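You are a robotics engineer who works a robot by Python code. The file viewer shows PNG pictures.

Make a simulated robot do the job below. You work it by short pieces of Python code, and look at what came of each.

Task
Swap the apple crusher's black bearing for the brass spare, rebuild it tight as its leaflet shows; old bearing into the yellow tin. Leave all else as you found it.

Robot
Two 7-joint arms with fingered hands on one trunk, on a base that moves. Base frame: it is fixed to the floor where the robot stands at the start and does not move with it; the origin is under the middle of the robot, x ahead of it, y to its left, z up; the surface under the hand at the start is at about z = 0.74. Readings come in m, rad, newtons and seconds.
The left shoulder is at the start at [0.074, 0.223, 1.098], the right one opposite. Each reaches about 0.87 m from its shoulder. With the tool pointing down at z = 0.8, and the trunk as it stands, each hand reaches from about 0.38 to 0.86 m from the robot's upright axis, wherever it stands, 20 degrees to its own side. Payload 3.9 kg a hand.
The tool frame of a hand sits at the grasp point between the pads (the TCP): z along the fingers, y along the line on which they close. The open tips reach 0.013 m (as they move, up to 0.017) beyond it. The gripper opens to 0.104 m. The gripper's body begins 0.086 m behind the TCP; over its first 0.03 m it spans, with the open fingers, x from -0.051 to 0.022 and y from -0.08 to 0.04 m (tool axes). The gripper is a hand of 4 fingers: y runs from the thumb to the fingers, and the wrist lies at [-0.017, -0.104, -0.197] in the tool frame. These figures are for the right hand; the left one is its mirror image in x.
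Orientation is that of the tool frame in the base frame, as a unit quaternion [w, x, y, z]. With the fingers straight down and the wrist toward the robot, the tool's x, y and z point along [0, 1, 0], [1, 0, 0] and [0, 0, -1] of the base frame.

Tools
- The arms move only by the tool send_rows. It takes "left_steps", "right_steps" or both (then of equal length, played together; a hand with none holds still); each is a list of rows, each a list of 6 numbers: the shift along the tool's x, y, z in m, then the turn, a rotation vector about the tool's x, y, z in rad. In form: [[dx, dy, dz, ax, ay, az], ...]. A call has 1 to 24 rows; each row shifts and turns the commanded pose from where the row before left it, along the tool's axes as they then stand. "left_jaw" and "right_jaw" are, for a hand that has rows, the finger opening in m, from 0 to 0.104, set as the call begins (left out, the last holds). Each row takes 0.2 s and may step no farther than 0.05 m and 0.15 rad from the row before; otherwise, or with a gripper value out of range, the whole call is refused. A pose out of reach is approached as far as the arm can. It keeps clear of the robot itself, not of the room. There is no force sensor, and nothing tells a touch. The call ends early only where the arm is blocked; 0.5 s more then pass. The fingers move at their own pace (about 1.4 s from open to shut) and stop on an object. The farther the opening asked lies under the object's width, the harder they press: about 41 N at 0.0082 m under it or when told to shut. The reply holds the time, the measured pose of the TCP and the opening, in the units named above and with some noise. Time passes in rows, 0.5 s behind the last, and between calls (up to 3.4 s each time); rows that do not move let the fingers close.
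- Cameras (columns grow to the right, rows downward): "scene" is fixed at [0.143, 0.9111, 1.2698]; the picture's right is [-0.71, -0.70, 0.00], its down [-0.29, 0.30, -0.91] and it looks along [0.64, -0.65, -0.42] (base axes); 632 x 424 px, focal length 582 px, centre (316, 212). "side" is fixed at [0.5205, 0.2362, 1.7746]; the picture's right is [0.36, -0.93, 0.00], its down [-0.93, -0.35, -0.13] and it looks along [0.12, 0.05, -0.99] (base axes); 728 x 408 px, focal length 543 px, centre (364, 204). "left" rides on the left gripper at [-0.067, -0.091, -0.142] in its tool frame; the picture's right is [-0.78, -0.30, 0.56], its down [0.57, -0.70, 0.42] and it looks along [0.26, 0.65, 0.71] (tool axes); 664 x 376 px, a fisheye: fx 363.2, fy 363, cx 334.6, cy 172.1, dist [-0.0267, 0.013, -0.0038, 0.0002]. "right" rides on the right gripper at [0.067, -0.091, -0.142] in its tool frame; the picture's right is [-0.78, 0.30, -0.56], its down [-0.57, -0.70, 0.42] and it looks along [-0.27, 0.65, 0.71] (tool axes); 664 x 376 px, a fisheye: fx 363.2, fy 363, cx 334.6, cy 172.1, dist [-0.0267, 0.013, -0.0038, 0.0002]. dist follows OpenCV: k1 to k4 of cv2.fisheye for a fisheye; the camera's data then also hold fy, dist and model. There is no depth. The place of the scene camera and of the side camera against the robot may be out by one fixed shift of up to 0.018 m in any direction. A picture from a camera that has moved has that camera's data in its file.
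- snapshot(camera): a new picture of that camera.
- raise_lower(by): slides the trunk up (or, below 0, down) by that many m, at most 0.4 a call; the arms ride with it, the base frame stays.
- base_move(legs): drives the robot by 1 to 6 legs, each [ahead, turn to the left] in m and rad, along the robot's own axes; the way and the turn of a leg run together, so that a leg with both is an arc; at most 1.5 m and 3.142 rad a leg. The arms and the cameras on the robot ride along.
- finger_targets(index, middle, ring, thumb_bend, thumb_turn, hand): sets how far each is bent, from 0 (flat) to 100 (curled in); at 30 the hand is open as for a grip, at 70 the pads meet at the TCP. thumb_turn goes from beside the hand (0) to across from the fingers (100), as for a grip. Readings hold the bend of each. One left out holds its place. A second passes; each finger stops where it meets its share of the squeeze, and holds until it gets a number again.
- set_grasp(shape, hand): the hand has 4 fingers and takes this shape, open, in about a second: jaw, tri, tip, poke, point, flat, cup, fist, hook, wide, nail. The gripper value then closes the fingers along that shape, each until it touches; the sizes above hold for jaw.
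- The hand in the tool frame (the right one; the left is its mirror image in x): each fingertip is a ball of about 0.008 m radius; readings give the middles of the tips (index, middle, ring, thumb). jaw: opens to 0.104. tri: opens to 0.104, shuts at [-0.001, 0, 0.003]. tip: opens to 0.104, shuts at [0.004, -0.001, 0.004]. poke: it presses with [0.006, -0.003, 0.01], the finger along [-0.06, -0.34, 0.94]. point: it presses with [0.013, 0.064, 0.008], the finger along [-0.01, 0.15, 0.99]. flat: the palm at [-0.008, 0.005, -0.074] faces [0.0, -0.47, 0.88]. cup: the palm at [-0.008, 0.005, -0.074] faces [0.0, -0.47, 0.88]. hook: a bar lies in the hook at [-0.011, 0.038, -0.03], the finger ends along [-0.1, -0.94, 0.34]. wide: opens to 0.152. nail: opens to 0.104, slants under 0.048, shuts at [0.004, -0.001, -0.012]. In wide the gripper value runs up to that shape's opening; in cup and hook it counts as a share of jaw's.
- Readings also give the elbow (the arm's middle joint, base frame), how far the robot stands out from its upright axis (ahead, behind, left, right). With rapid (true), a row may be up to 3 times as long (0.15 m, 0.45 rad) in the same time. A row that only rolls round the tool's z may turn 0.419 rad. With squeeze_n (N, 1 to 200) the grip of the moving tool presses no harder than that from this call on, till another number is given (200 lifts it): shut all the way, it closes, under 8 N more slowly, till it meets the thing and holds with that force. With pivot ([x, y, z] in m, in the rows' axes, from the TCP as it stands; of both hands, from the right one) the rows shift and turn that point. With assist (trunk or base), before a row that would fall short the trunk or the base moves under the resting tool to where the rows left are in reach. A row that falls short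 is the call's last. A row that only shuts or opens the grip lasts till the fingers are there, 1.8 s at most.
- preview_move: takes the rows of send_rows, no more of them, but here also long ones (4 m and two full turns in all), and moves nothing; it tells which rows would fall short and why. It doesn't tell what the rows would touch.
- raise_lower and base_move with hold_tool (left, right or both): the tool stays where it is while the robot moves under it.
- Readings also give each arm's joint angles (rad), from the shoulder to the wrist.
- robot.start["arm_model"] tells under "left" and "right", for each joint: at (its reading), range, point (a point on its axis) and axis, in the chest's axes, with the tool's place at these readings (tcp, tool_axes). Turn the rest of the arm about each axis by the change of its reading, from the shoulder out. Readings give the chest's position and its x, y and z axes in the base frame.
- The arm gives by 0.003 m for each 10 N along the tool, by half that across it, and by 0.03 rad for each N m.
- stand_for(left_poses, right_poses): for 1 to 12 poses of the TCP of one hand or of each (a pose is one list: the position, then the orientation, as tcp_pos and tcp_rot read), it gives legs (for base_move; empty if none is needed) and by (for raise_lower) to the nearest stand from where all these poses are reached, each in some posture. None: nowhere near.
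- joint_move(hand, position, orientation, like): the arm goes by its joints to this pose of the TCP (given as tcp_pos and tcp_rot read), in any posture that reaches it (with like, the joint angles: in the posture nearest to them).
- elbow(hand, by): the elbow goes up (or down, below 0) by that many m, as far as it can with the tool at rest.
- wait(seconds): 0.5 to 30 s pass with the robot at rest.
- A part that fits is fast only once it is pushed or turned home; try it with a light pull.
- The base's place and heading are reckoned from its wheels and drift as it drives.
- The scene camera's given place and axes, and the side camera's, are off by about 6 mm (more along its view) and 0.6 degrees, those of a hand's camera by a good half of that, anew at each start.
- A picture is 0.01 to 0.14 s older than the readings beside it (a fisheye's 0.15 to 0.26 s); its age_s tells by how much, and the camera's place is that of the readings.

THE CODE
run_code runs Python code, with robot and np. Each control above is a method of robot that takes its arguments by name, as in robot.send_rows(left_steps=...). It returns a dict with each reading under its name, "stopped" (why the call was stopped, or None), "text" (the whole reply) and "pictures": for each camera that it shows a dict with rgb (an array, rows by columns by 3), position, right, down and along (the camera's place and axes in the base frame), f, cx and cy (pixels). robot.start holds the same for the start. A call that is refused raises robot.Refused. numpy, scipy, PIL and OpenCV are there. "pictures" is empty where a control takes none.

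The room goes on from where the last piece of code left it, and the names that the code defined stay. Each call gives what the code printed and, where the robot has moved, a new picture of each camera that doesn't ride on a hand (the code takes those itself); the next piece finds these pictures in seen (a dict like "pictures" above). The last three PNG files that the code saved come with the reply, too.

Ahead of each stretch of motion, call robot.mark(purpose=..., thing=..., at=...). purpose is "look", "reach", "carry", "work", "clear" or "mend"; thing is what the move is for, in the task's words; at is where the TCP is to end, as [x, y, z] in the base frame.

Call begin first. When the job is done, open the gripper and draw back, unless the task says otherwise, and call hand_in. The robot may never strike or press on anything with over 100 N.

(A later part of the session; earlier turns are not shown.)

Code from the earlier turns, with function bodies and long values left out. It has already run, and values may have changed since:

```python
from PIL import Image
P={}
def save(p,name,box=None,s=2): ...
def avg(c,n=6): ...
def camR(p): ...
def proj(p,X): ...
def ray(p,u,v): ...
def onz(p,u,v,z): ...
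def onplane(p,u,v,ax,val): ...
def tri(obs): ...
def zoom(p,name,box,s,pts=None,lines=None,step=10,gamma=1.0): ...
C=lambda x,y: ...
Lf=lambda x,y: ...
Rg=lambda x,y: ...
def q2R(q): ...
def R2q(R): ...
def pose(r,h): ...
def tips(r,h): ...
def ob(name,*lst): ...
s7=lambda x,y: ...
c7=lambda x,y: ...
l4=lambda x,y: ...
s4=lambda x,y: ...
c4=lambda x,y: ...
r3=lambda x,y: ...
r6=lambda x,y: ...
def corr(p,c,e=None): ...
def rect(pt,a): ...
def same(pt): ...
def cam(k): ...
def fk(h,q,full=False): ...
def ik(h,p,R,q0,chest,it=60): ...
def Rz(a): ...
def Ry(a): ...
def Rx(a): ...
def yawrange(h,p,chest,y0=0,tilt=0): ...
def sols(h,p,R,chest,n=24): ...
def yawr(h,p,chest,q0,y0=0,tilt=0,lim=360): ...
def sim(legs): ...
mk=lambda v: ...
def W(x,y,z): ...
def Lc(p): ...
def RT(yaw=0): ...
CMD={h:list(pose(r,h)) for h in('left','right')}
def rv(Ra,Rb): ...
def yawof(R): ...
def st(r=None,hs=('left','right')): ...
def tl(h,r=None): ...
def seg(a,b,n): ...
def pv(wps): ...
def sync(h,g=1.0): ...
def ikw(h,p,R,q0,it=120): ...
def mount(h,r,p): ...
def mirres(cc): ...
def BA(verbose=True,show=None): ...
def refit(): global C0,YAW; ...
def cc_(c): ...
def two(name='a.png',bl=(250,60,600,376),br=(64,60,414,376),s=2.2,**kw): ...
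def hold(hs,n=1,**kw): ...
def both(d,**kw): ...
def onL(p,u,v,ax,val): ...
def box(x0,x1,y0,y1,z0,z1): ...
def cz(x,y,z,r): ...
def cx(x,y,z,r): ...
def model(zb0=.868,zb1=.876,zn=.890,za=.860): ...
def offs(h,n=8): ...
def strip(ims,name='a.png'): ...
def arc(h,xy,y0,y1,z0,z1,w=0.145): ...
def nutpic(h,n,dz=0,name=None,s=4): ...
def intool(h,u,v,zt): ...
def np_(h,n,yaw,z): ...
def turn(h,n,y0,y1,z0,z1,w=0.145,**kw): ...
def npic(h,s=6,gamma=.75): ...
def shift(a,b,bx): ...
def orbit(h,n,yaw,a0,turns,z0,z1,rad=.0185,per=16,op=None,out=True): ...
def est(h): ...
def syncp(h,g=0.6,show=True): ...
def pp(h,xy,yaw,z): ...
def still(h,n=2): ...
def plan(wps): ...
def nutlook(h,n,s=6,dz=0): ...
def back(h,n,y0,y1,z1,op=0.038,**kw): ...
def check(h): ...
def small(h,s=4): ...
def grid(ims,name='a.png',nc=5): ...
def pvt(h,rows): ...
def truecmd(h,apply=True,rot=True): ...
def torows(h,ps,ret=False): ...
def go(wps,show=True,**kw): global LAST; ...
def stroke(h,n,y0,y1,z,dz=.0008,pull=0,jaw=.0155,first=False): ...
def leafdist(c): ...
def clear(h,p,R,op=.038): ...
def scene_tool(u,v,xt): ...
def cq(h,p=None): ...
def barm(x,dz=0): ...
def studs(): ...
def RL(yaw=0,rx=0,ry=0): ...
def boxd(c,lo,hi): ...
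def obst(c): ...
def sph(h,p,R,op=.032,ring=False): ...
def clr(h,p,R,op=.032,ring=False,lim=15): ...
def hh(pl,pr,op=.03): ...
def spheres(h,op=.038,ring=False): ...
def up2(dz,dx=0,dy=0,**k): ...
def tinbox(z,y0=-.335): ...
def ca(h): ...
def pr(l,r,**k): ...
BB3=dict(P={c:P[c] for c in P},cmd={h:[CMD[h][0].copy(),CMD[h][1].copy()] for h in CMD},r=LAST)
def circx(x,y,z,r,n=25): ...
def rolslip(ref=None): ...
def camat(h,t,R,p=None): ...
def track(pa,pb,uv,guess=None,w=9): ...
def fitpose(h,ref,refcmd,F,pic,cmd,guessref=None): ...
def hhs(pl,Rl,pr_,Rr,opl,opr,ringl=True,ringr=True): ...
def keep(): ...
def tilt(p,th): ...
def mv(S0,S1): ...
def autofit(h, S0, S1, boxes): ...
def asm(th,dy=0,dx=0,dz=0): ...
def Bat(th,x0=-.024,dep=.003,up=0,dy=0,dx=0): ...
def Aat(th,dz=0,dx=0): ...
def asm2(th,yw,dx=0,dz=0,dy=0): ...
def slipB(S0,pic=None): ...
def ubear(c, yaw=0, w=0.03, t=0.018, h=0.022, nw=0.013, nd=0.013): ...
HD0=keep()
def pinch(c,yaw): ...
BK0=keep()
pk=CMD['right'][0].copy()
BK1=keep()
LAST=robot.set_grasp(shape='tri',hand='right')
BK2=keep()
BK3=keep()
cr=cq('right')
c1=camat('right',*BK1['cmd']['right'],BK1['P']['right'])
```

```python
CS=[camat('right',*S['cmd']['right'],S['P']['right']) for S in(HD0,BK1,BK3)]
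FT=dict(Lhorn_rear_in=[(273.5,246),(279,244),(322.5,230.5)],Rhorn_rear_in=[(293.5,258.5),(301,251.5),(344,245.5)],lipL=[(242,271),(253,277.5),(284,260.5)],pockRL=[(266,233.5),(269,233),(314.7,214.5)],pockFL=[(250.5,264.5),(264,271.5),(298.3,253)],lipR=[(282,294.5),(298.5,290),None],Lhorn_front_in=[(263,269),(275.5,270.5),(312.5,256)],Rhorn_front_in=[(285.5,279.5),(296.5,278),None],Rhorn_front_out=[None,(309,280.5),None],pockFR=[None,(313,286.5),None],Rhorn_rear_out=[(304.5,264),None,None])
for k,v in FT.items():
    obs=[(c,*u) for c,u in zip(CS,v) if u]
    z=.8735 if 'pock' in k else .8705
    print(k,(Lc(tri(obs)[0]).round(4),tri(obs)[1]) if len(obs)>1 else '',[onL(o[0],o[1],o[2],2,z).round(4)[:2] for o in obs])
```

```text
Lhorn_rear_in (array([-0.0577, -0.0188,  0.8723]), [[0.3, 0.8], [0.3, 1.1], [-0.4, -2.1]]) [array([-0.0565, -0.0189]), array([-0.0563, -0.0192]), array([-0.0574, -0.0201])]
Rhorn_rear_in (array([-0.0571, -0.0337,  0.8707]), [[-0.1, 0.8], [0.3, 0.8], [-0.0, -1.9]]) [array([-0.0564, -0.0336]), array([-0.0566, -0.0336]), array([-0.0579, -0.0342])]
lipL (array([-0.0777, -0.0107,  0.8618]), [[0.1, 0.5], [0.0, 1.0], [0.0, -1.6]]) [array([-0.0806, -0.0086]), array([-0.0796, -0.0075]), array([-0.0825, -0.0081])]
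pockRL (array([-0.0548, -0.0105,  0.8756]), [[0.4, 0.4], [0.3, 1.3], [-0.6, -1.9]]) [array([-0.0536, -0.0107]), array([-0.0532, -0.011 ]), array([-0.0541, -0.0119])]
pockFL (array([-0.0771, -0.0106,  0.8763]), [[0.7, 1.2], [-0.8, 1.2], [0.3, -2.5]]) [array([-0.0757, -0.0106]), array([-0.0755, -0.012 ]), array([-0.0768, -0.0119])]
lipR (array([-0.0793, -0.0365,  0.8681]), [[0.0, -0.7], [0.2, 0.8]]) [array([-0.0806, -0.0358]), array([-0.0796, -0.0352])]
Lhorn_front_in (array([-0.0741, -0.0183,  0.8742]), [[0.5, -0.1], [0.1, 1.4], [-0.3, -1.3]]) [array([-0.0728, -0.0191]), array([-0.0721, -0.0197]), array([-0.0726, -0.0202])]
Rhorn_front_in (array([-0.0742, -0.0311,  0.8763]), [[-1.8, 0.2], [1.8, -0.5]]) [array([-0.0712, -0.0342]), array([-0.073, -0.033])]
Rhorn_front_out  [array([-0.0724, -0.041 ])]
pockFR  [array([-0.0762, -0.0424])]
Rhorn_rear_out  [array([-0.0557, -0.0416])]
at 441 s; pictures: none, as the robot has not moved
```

```python
def tipcirc(c,h,r,cmd,rad=.008,idx=(0,1,3)):
    out=[]
    for i in idx:
        X=cmd[0]+cmd[1]@np.array(r[h+'_fingertips'][i]); d=X-c['position']; d/=np.linalg.norm(d); e1=np.cross(d,[0,0,1]); e1/=np.linalg.norm(e1); e2=np.cross(d,e1)
        out.append(np.array([X+rad*(np.cos(t)*e1+np.sin(t)*e2) for t in np.linspace(0,2*np.pi,25)]))
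    return out
ims=[]
for S in (HD0,BK0,BK3):
    c=camat('right',*S['cmd']['right'],S['P']['right']); ims.append(zoom(c,None,(275,175,375,310),5.3,gamma=.45,lines=tipcirc(c,'right',S['r'],S['cmd']['right'])))
strip(ims,'a.png')
```

```text
at 441 s; pictures: a.png
```

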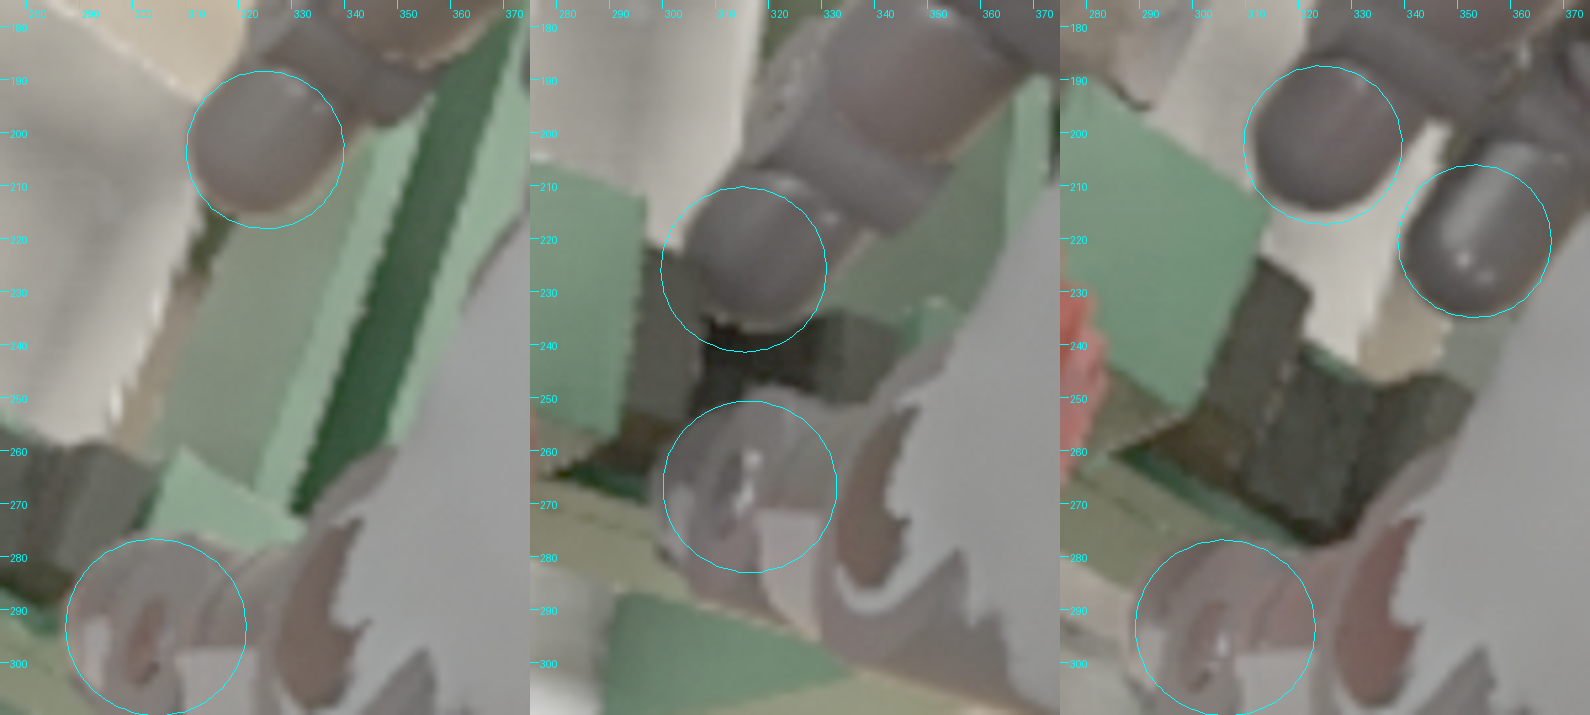

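```python
CB=np.array([-.0643,-.0341,.8655]); GT=np.array([.004,-.001,.0035])
robot.mark(purpose='mend',thing='black bearing',at=list(pinch(CB,0)[0]))
go([dict(right=pinch(CB+[0,0,.03],7),v=.012)],show=False)
LAST=robot.set_grasp(shape='tip',hand='right')
go([dict(right=pinch(CB+[0,0,.026],0),n=2)],right_jaw=.03,show=False)
go([dict(right=pinch(CB,0),v=.008)])
hold(['right'],1,right_jaw=0.006,squeeze_n=20)
print(tl('right').round(4),LAST['right_fingertips'])
for c in ['left','right','side','scene']: P[c]=avg(c,4)
BK4=keep(); cr=cq('right')
zoom(cr,'a.png',(250,170,390,310),6.5,gamma=.45,lines=tipcirc(cr,'right',LAST,CMD['right'],.0072,(0,3)))
```

```text
t=445.8 right L=[-0.064  -0.0385  0.8702] yaw=-15.0 err(mm,L)=[ 0.4 -0.2  1.2] rot(deg)=[-0.1  0.2  0. ] op=0.0307 bend=[59.0, 93.0, 95.0, 59.0, 100.0] q=[ 0.66  0.56 -1.25  1.84  0.15 -1.51  1.64]
t=446.9 right L=[-0.0649 -0.0343  0.8704] yaw=-14.7 err(mm,L)=[-0.5  4.   1.4] rot(deg)=[0.  0.3 0.3] op=0.0146 bend=[74.0, 96.0, 98.0, 65.0, 100.0] q=[ 0.66  0.56 -1.26  1.84  0.15 -1.51  1.64]
[[-0.0615 -0.0272  0.8713]
 [-0.0706 -0.0438  0.9204]
 [-0.0786 -0.0617  0.93  ]
 [-0.0722 -0.0322  0.8704]] [[0.0077, 0.0015, -0.0009], [-0.0107, -0.0034, -0.05], [-0.03, -0.0066, -0.0595], [0.0001, -0.0076, 0.0]]
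at 447 s; pictures: scene, side, a.png
```

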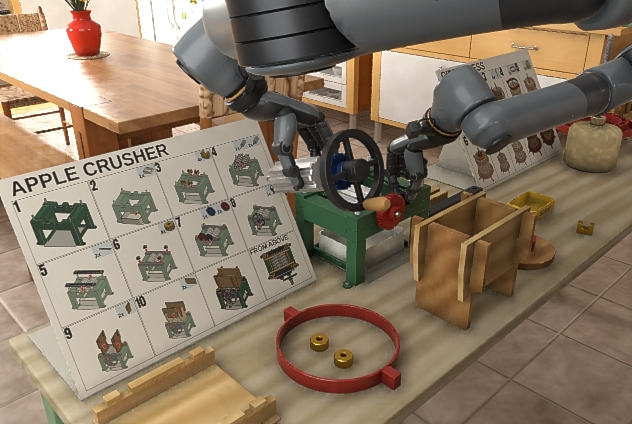

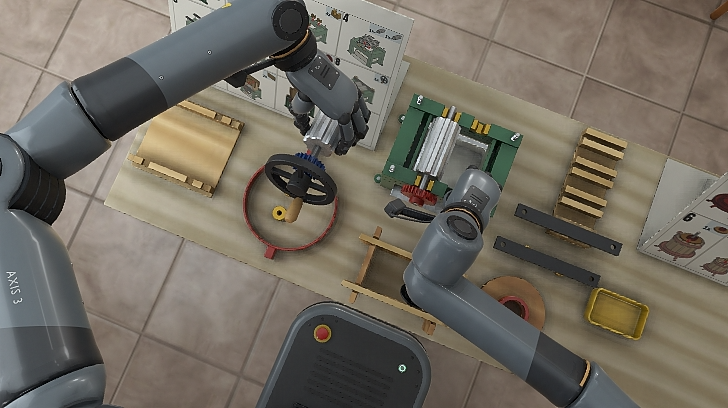

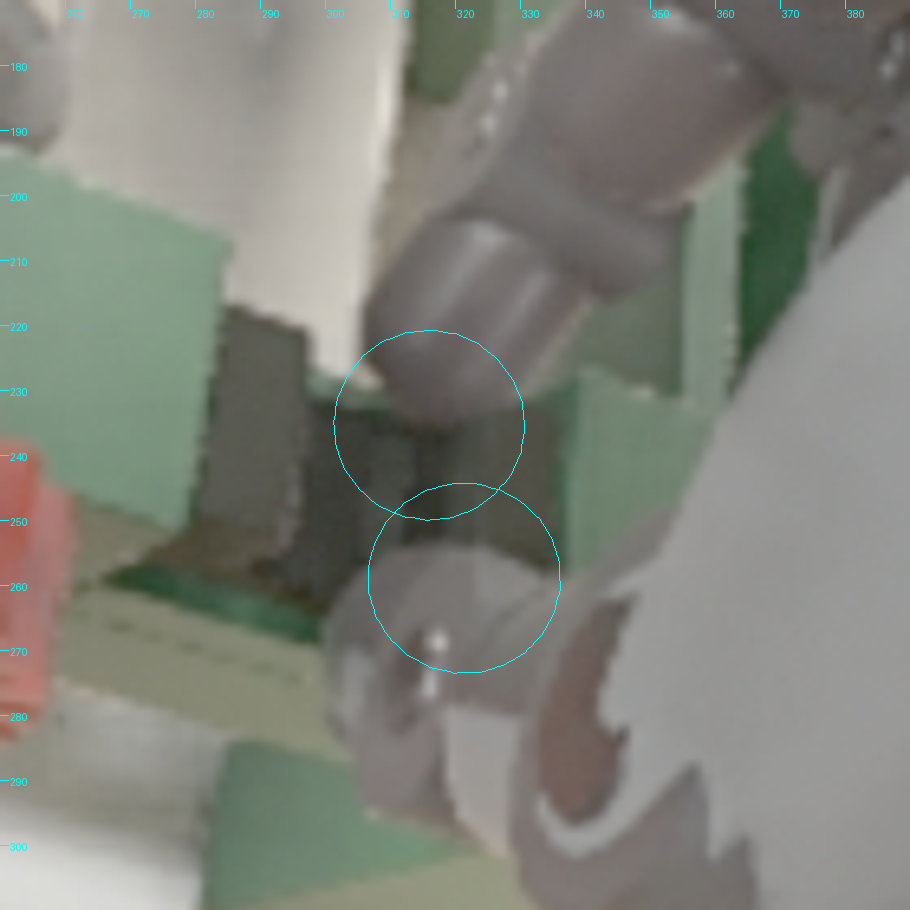

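```python
for c in ['left','right','side','scene']: P[c]=avg(c,4)
cr=cq('right')
zoom(cr,'a.png',(250,170,390,310),6.5,gamma=.45,lines=tipcirc(cr,'right',LAST,CMD['right'],.0072,(0,3)))
zoom(P['scene'],'b.png',(360,140,460,230),8,gamma=.5)
print(slipB(HD0))
```

```text
[(np.float64(0.14), np.float64(0.08)), (np.float64(1.24), np.float64(1.15)), (np.float64(2.77), np.float64(6.16))]
at 447 s; pictures: a.png, b.png
```

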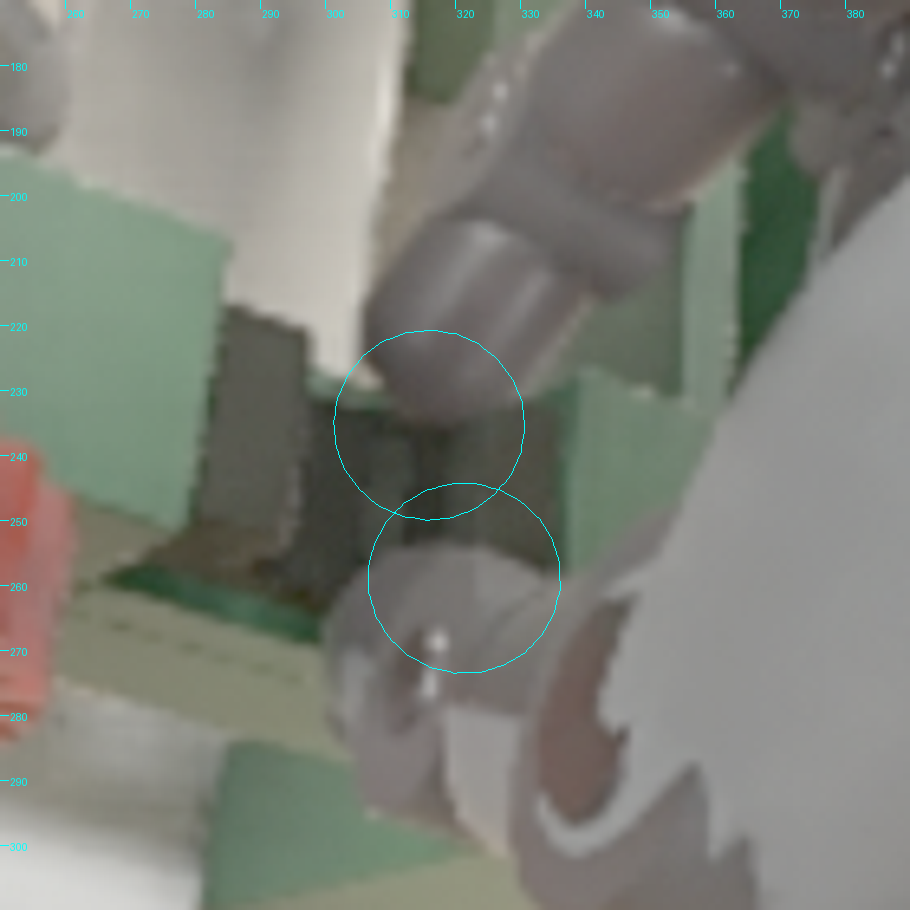

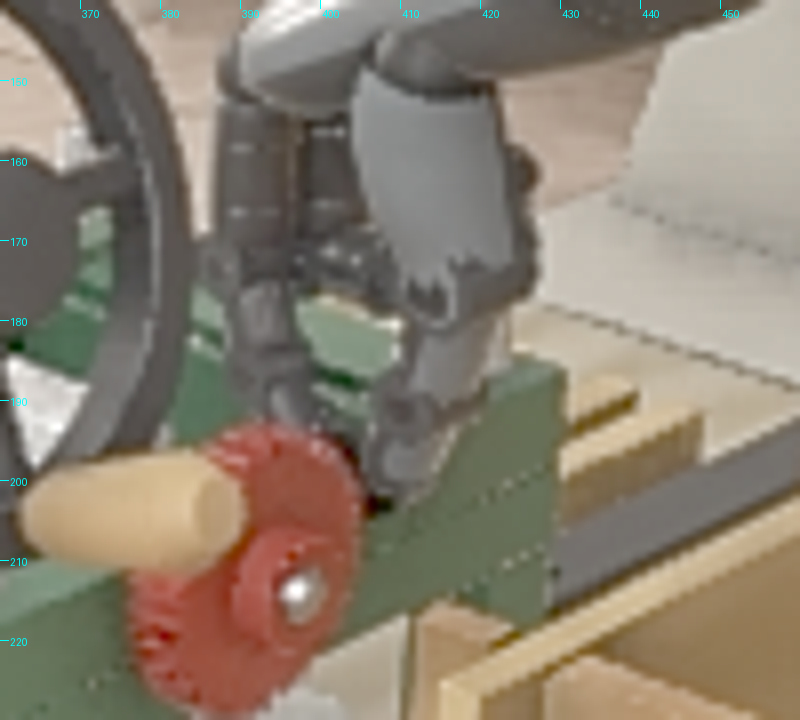

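```python
print(proj(cr,W(-.0535,-.0112,.8735)),proj(cr,W(-.0535,-.0422,.8735)),P['right'].get('age_s'),P['scene'].get('age_s'))
for S in(BK0,BK1,BK2,BK3,BK4):
    o=[]
    for c,b in [('scene',(342,152,372,184)),('scene',(322,135,345,205)),('scene',(296,158,322,192)),('scene',(364,195,378,210)),('left',(425,175,462,212)),('left',(455,205,482,235)),('left',(520,225,566,258)),('left',(400,35,440,75))]:
        try: o.append(shift(HD0['P'][c],S['P'][c],b)[0].tolist())
        except Exception: o.append('x')
    print(S['r']['time_s'],o)
strip([zoom(S['P']['left'],None,(300,20,600,290),2.6,gamma=.6,step=20) for S in(HD0,BK4)],'a.png')
```

```text
[285.5432 206.0404] [339.8648 226.2682] 0.21 0.083
431.6 [[0.42, 0.04], [0.41, 0.01], [0.47, -0.02], [0.61, -0.15], [0.01, 0.0], [-0.0, -0.02], [-0.07, 0.05], [0.18, 0.07]]
433.7 [[0.09, 0.12], [0.04, 0.15], [0.09, 0.07], [-0.01, 0.09], [0.01, 0.0], [0.04, -0.04], [-0.02, 0.05], [0.02, 0.06]]
439.4 [[-0.31, 0.5], [-0.34, 0.4], [-0.3, 0.25], [-0.38, 0.48], [1.08, 0.41], [0.42, 0.4], [0.45, 0.54], [2.01, 0.43]]
440.9 [[-0.31, 0.5], [-0.34, 0.4], [-0.3, 0.25], [-0.38, 0.48], [0.57, 0.02], [0.34, 0.13], [-0.12, 0.37], [0.74, 0.47]]
446.9 [[-0.11, 0.63], [-0.23, 0.54], [-0.17, 0.18], [-0.34, 0.81], [1.24, 1.15], [0.52, 1.39], [0.19, 1.81], [2.17, 1.44]]
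at 447 s; pictures: a.png
```

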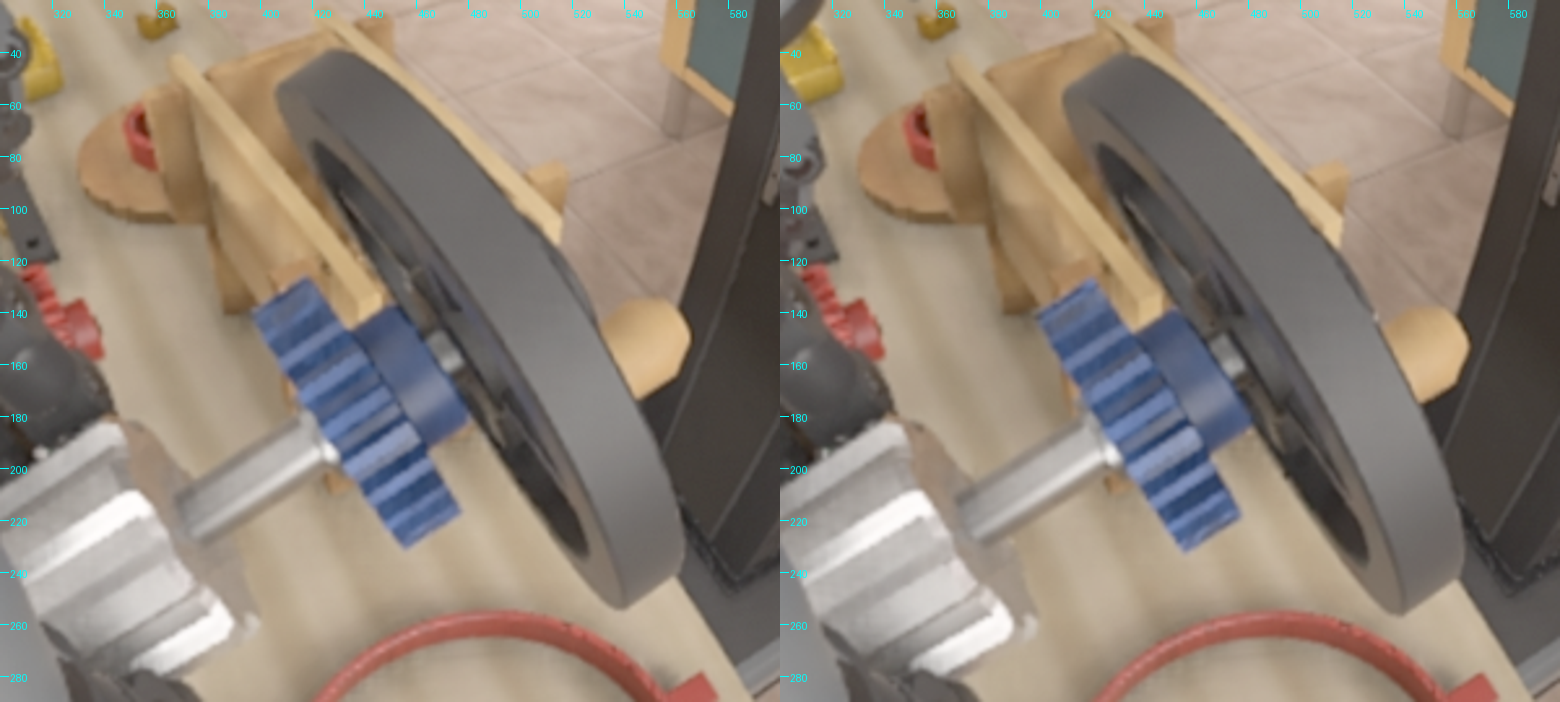

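```python
c4=cq('right')
for c,uv in [(CS[0],(242,271)),(CS[1],(253,277.5)),(CS[2],(284,260.5)),(c4,(265.5,258.7))]: print('lipL',onL(c,*uv,0,-.0758).round(4),onL(c,*uv,1,-.0112).round(4))
for c,uv in [(CS[0],(282,294.5)),(CS[1],(298.5,290))]: print('lipR',onL(c,*uv,0,-.0758).round(4),onL(c,*uv,1,-.0422).round(4))
# rear lip seen through the notch, notch floor
for c,uv in [(CS[1],(284,248.7)),(CS[2],(326,241.5)),(c4,(302,228.5))]: print('rear lip',onL(c,*uv,0,-.0535).round(4))
for c,uv in [(CS[1],(284,252.3)),(CS[2],(326,244.5)),(c4,(302,232))]: print('notch floor rear',onL(c,*uv,0,-.0565).round(4))
for c,uv in [(CS[1],(282,278)),(CS[2],(316,271.5))]: print('notch floor front',onL(c,*uv,0,-.0725).round(4))
zoom(HD0['P']['side'],'a.png',(572,355,604,395),22,gamma=.8,step=5)
S=BK3; zoom(dict(cam('scene5'),rgb=BB3['P']['scene']['rgb'] if 'scene' in BB3['P'] else S['P']['scene']['rgb']),'b.png',(568,212,604,242),24,gamma=.7,step=5)
```

```text
lipL [-0.0758 -0.0116  0.8573] [-0.0764 -0.0112  0.8588]
lipL [-0.0758 -0.0123  0.857 ] [-0.0767 -0.0112  0.8601]
lipL [-0.0758 -0.0129  0.8562] [-0.0782 -0.0112  0.8613]
lipL [-0.0758 -0.0121  0.8573] [-0.0767 -0.0112  0.8598]
lipR [-0.0758 -0.0407  0.8573] [-0.0744 -0.0422  0.8534]
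lipR [-0.0758 -0.0419  0.8573] [-0.0756 -0.0422  0.8566]
rear lip [-0.0535 -0.0277  0.859 ]
rear lip [-0.0535 -0.03    0.8571]
rear lip [-0.0535 -0.0295  0.8569]
notch floor rear [-0.0565 -0.0272  0.861 ]
notch floor rear [-0.0565 -0.0296  0.8595]
notch floor rear [-0.0565 -0.0287  0.8591]
notch floor front [-0.0725 -0.0282  0.8614]
notch floor front [-0.0725 -0.0305  0.8578]
at 447 s; pictures: a.png, b.png
```

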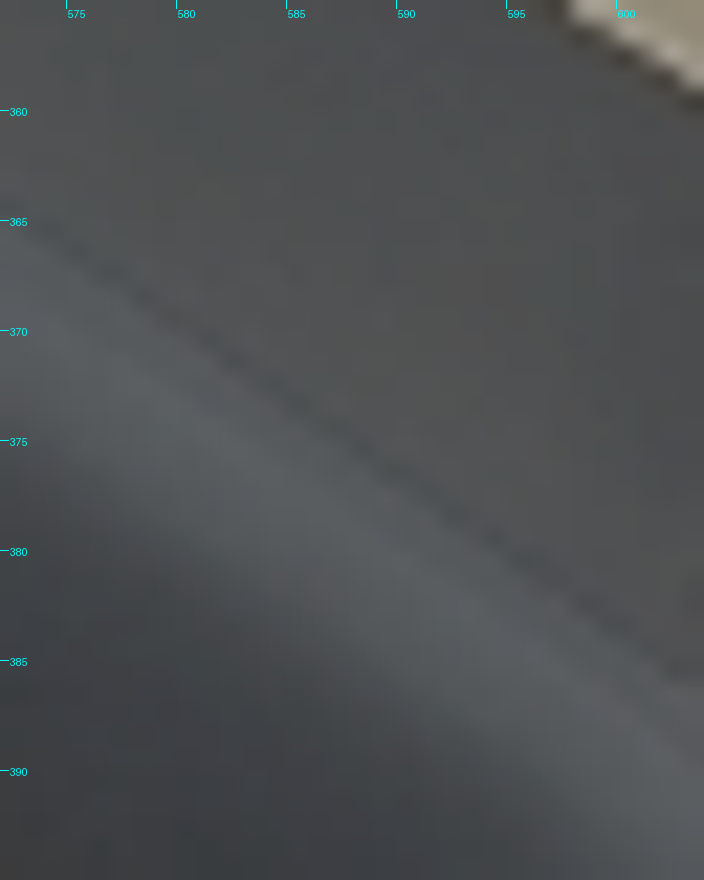

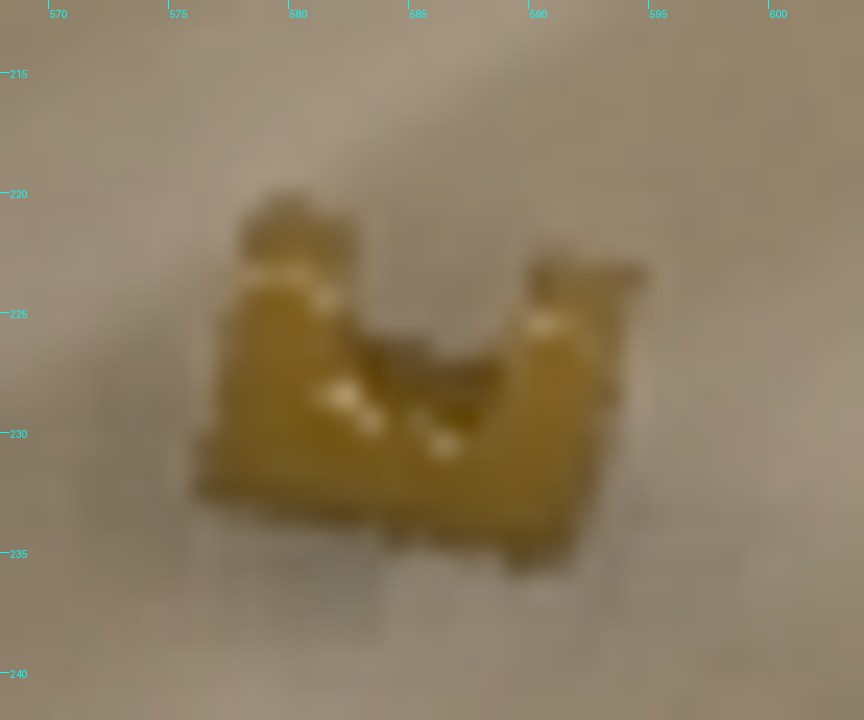

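```python
hold(['right'],1,right_jaw=0.028,show=False)
CB=np.array([-.0643,-.0353,.864])
go([dict(right=pinch(CB,0),n=2)])
hold(['right'],1,right_jaw=0.009,squeeze_n=5,show=False); hold(['right'],2)
print(tl('right').round(4),LAST['right_fingertips'])
for c in ['left','right','side','scene']: P[c]=avg(c,4)
BK5=keep(); cr=cq('right')
zoom(cr,'a.png',(250,170,390,310),6.5,gamma=.45,lines=tipcirc(cr,'right',LAST,CMD['right'],.0072,(0,3)))
```

```text
t=449.1 right L=[-0.0642 -0.0384  0.8686] yaw=-14.7 err(mm,L)=[0.1 1.  1.1] rot(deg)=[-0.   0.3  0.3] op=0.0302 bend=[60.0, 93.0, 95.0, 59.0, 100.0] q=[ 0.66  0.56 -1.26  1.84  0.15 -1.51  1.64]
t=451.5 right L=[-0.0639 -0.0383  0.8685] yaw=-14.7 err(mm,L)=[0.4 1.1 1. ] rot(deg)=[-0.   0.3  0.3] op=0.0166 bend=[66.0, 98.0, 99.0, 63.0, 100.0] q=[ 0.66  0.56 -1.26  1.84  0.15 -1.51  1.64]
[[-0.0485 -0.0336  0.8642]
 [-0.0706 -0.0474  0.9215]
 [-0.0767 -0.0657  0.9288]
 [-0.0789 -0.0343  0.8667]] [[0.0084, 0.0137, 0.0042], [-0.0107, -0.0044, -0.053], [-0.0299, -0.0056, -0.0602], [0.0, -0.0155, 0.0019]]
at 451 s; pictures: scene, side, a.png
```

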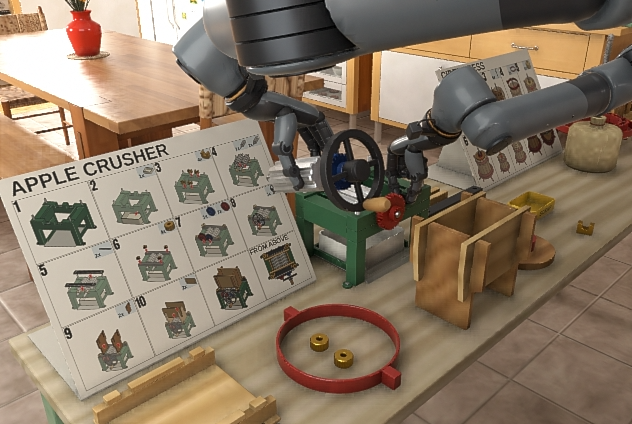

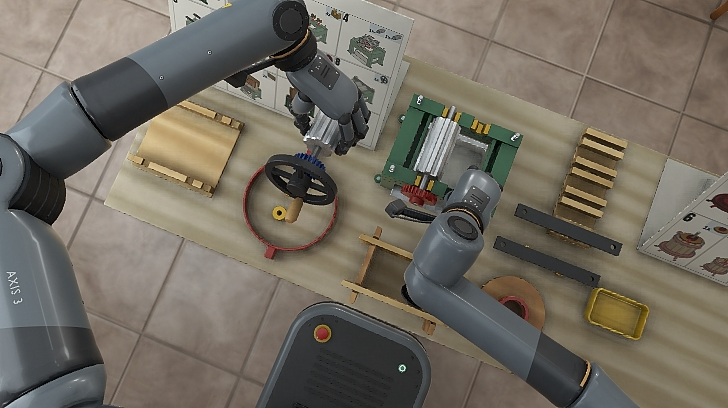

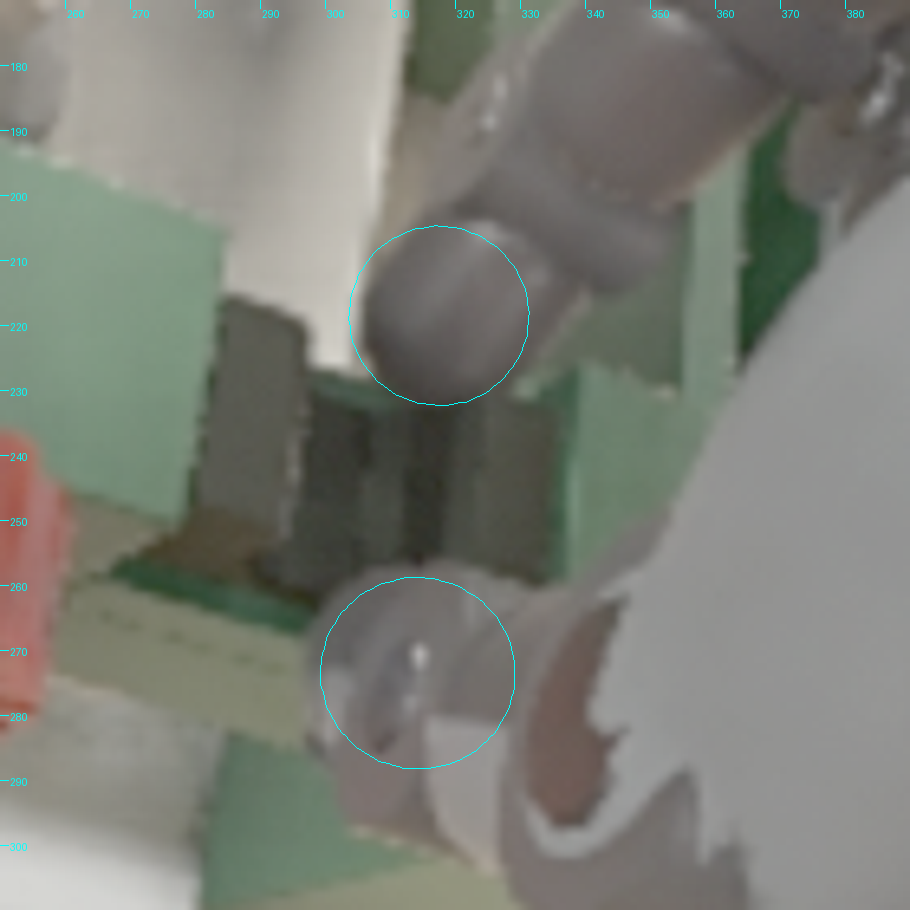

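```python
robot.mark(purpose='carry',thing='black bearing',at=list(W(-.136,-.39,.765)))
go([dict(right=pinch(CB+[0,0,.004],0),n=3),still('right',1)])
print(tl('right').round(4),LAST['right_fingertips'])
for c in ['right']: P[c]=avg(c,4)
BK6=keep(); cr=cq('right')
strip([zoom(S['P']['right'],None,(250,190,360,300),7,gamma=.45) for S in(BK5,BK6)],'a.png')
```

```text
t=452.8 right L=[-0.0645 -0.0382  0.8716] yaw=-14.7 err(mm,L)=[-0.2  1.2  0.1] rot(deg)=[-0.   0.3  0.3] op=0.0124 bend=[65.0, 100.0, 100.0, 65.0, 100.0] q=[ 0.66  0.57 -1.25  1.85  0.15 -1.52  1.64]
[[-0.0503 -0.0334  0.8672]
 [-0.0704 -0.0486  0.9268]
 [-0.0772 -0.0655  0.9344]
 [-0.0796 -0.0341  0.8689]] [[0.0082, 0.0126, 0.0043], [-0.0117, -0.0033, -0.0552], [-0.0298, -0.0056, -0.0627], [0.0001, -0.0156, 0.0028]]
at 453 s; pictures: scene, side, a.png
```

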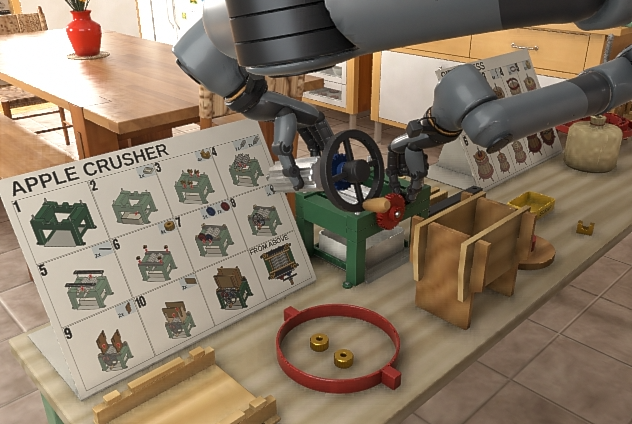

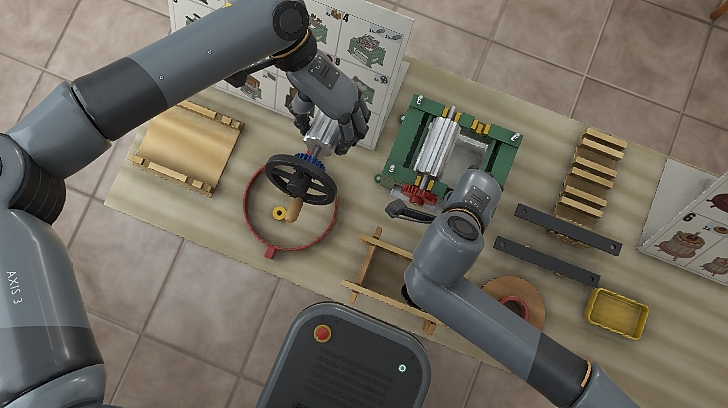

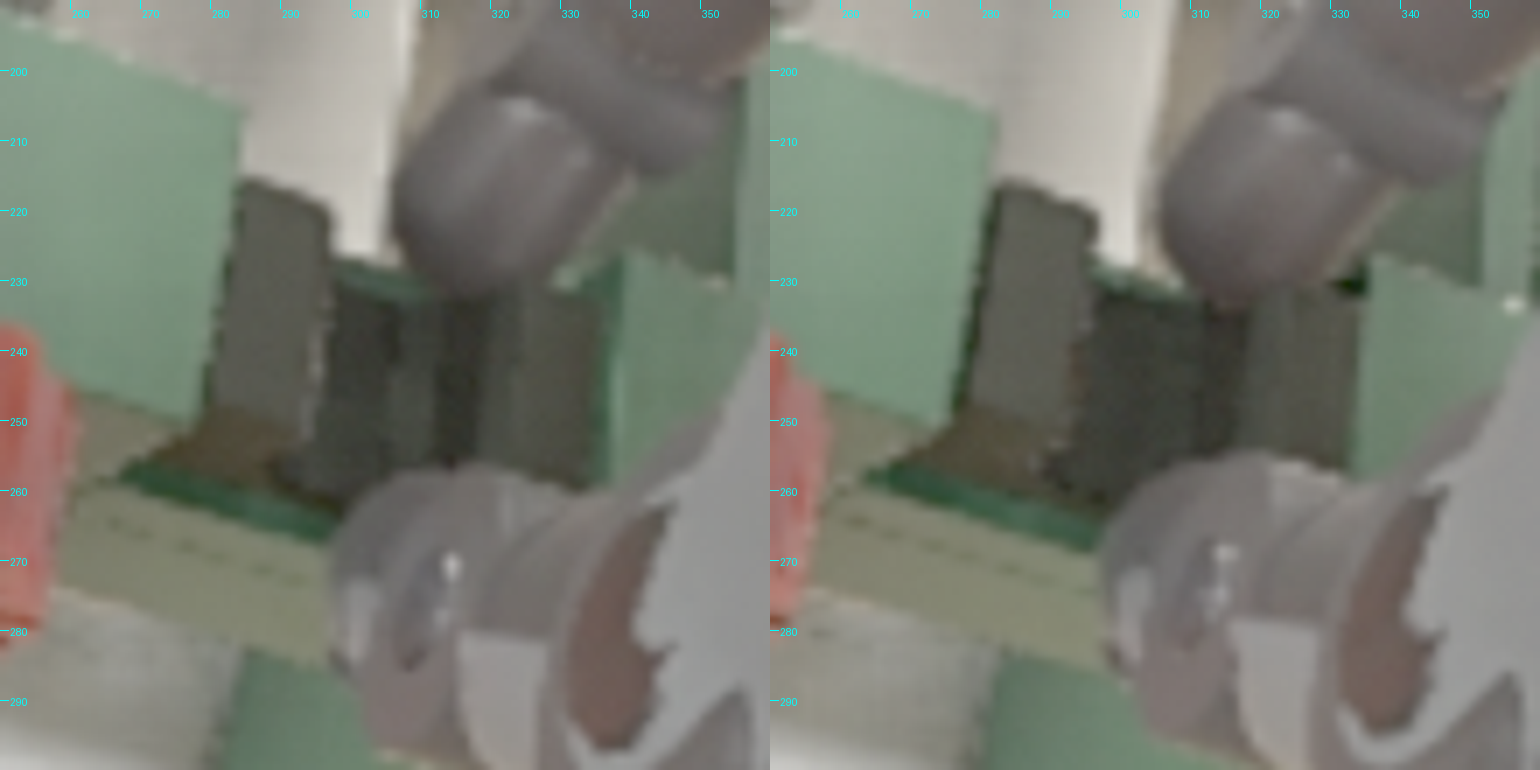

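```python
go([dict(right=pinch(CB+[0,0,.012],0),n=3),dict(right=pinch(CB+[0,0,.032],0),n=4),still('right',1)])
print(tl('right').round(4),LAST['right_fingertips'])
for c in ['right','scene','left']: P[c]=avg(c,4)
BK7=keep(); cr=cq('right'); print(slipB(HD0))
zoom(cr,'a.png',(225,180,365,310),7,gamma=.45)
zoom(P['scene'],'b.png',(360,130,460,230),8,gamma=.5)
```

```text
t=454.9 right L=[-0.0647 -0.0391  0.9002] yaw=-14.7 err(mm,L)=[-0.4  0.3  0.7] rot(deg)=[-0.   0.3  0.3] op=0.012 bend=[66.0, 100.0, 100.0, 65.0, 100.0] q=[ 0.68  0.58 -1.21  1.91  0.18 -1.58  1.61]
[[-0.0504 -0.0343  0.8958]
 [-0.0706 -0.0495  0.9554]
 [-0.0774 -0.0664  0.963 ]
 [-0.0805 -0.0352  0.8978]] [[0.0082, 0.0126, 0.0043], [-0.0117, -0.0033, -0.0552], [-0.0298, -0.0056, -0.0627], [-0.0003, -0.0163, 0.0025]]
[(np.float64(-0.02), np.float64(0.08)), (np.float64(1.06), np.float64(1.15)), (np.float64(2.26), np.float64(5.53))]
at 455 s; pictures: scene, side, a.png, b.png
```

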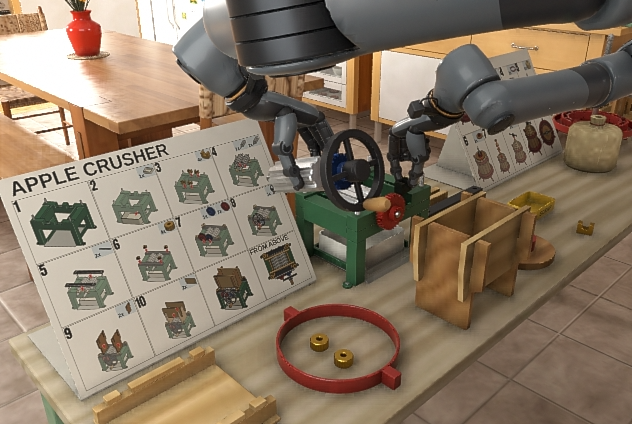

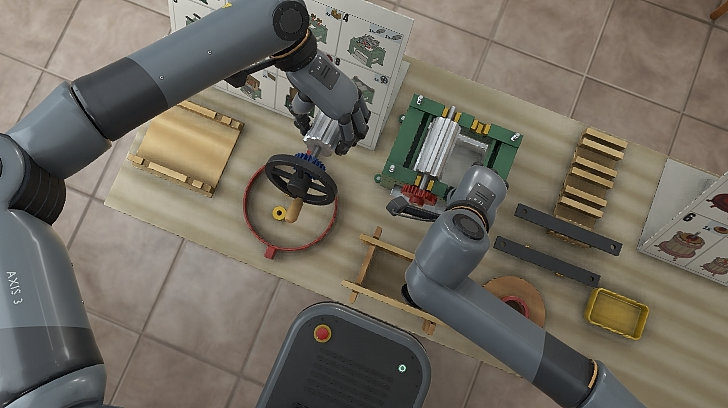

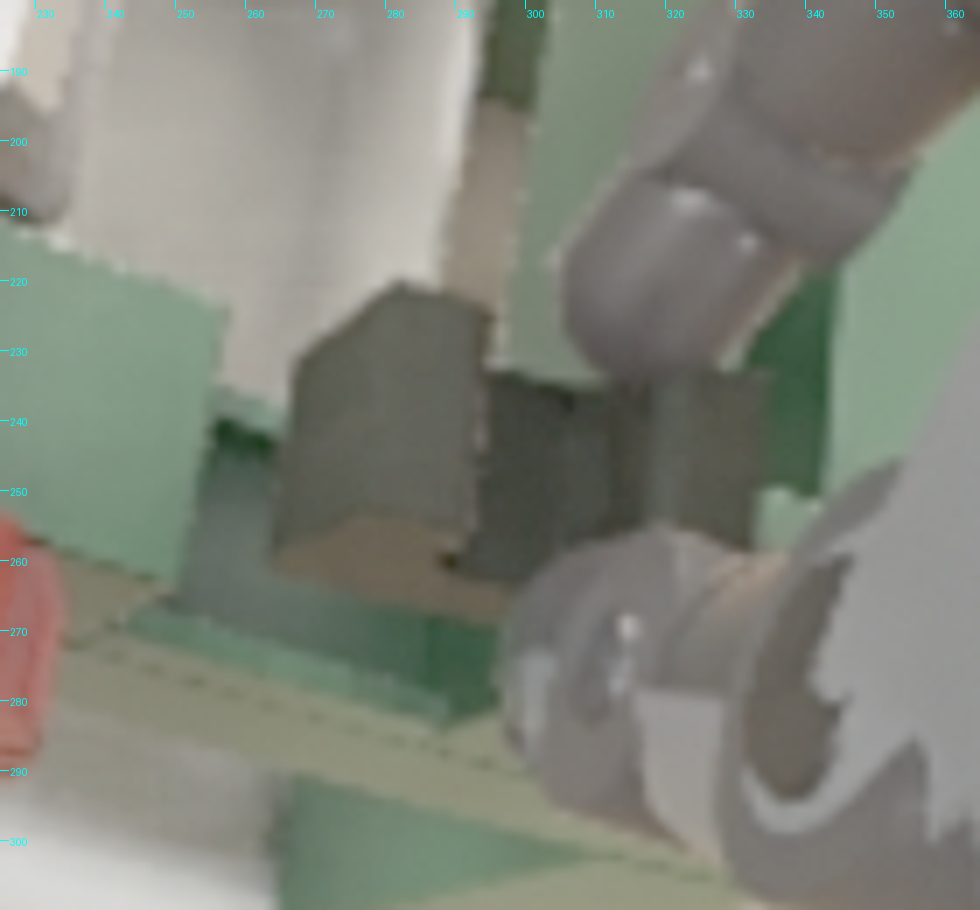

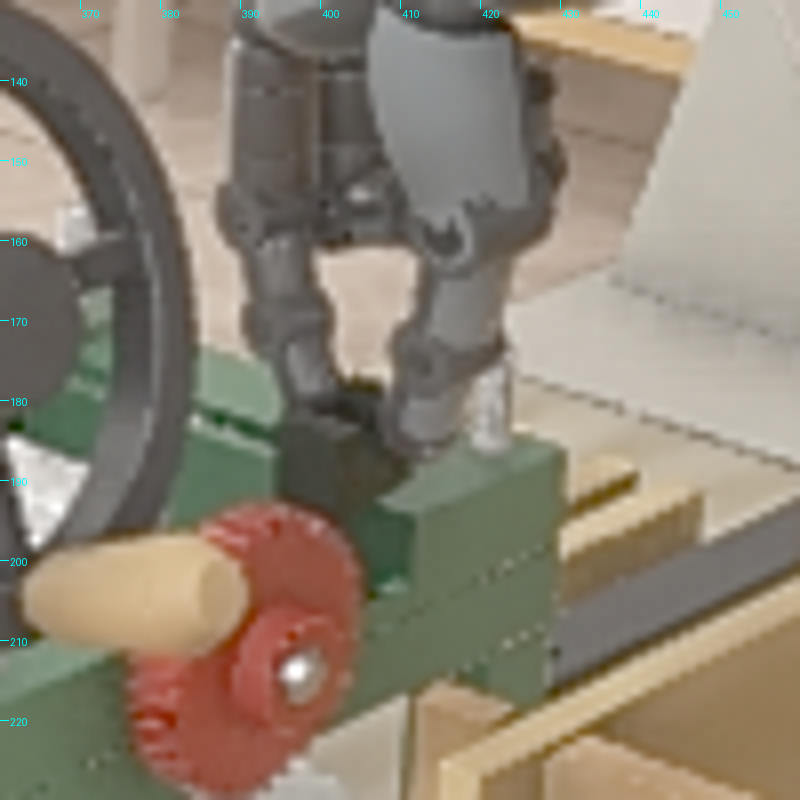

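```python
TIN=np.array([-.137,-.392])
def pk_(c,yaw): return pinch(np.array(c),yaw)
wp=[dict(right=pk_([-.066,-.04,.925],2),v=.012),dict(right=pk_([-.075,-.10,.93],15),v=.025),dict(right=pk_([-.115,-.29,.90],65),v=.035),dict(right=pk_([-.133,-.385,.84],88),v=.03),dict(right=pk_([-.134,-.392,.80],90),v=.018),still('right',1)]
pv(wp); o=plan(wp); print([clr('right',*q,.012,False) for q in o['right']])
sd=dict(cam('side5'),rgb=BB3['P']['side']['rgb']); zoom(sd,'c.png',(572,355,604,395),22,gamma=.8,step=5)
```

```text
21 every row is in reach
right fingertips at the last pose, as now bent (base frame): [[0.619, -0.185, 0.8], [0.633, -0.206, 0.859], [0.651, -0.213, 0.867], [0.619, -0.215, 0.801]]
[{'wheel': 8, 'gear': 7, 'roll': 7}, {'wheel': 12}, {}, {}, {}, {}, {}, {}, {}, {}, {}, {}, {}, {}, {}, {}, {}, {}, {}, {}, {}]
at 455 s; pictures: scene, side, c.png
```

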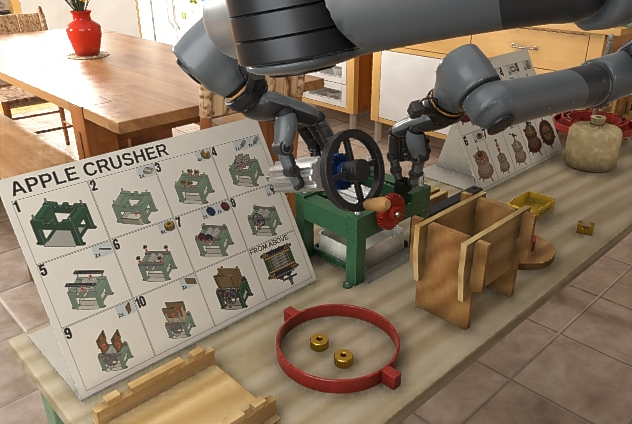

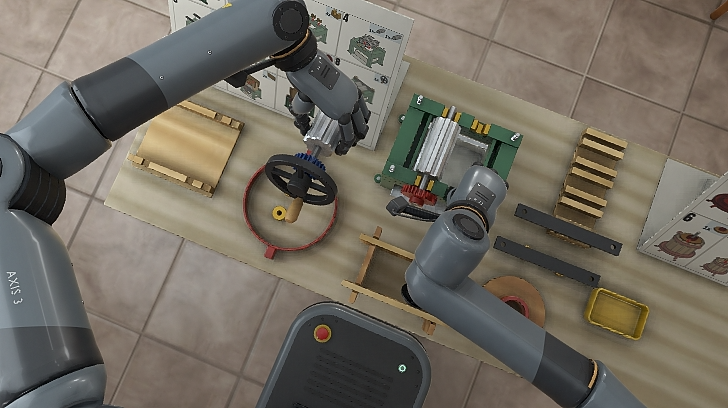

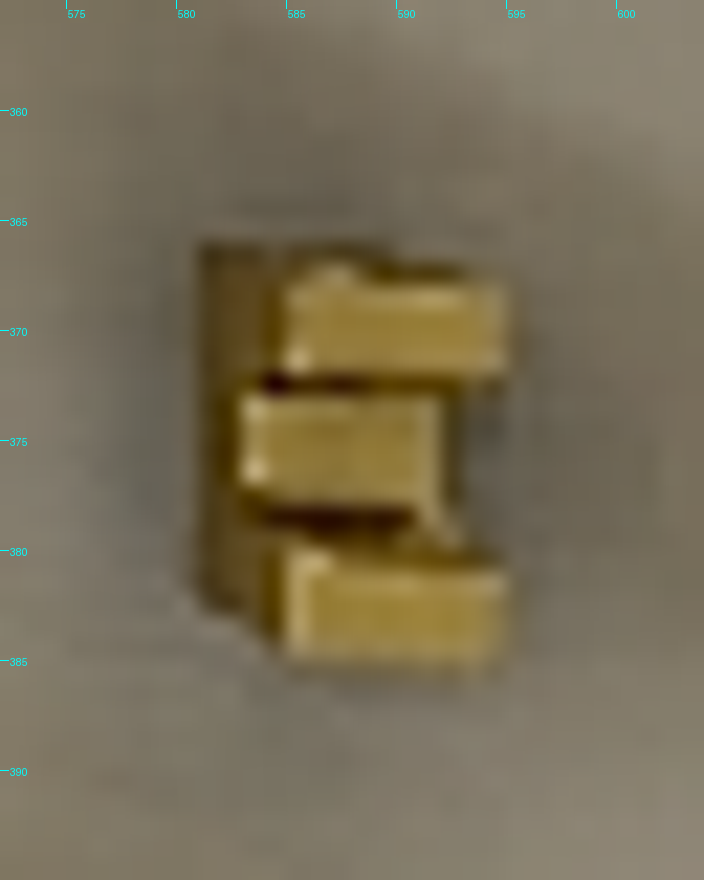

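```python
go(wp)
print(tl('right').round(4),LAST['right_fingertips'])
for c in ['right','scene','left','side']: P[c]=avg(c,4)
BK8=keep(); cr=cq('right'); print(slipB(HD0))
zoom(cr,'a.png',(150,130,450,376),3.8,gamma=.55,lines=box(-.168,-.101,-.441,-.342,.742,.766),step=20)
strip([zoom(S['P']['right'],None,(250,190,360,300),7,gamma=.45) for S in(BK7,BK8)],'b.png')
Image.fromarray(P['right']['rgb']).resize((1328,752),Image.BICUBIC).save('c.png')
```

```text
t=459.6 right L=[-0.1301 -0.3907  0.8046] yaw=74.8 err(mm,L)=[-0.3  1.4  1.1] rot(deg)=[-0.2  0.  -0.2] op=0.0087 bend=[67.0, 93.0, 95.0, 67.0, 100.0] q=[ 0.58  1.4  -1.14  1.56  2.26 -0.79 -1.54]
[[-0.1354 -0.3777  0.8001]
 [-0.1211 -0.3959  0.8507]
 [-0.1033 -0.4054  0.8588]
 [-0.1334 -0.4033  0.8011]] [[0.0085, 0.0112, 0.0045], [-0.0101, -0.0028, -0.0461], [-0.0298, -0.0073, -0.0542], [-0.0001, -0.013, 0.0036]]
[(np.float64(0.56), np.float64(-0.23)), (np.float64(1.79), np.float64(1.28)), (np.float64(3.7), np.float64(8.5))]
at 460 s; pictures: scene, side, a.png, b.png, c.png
```

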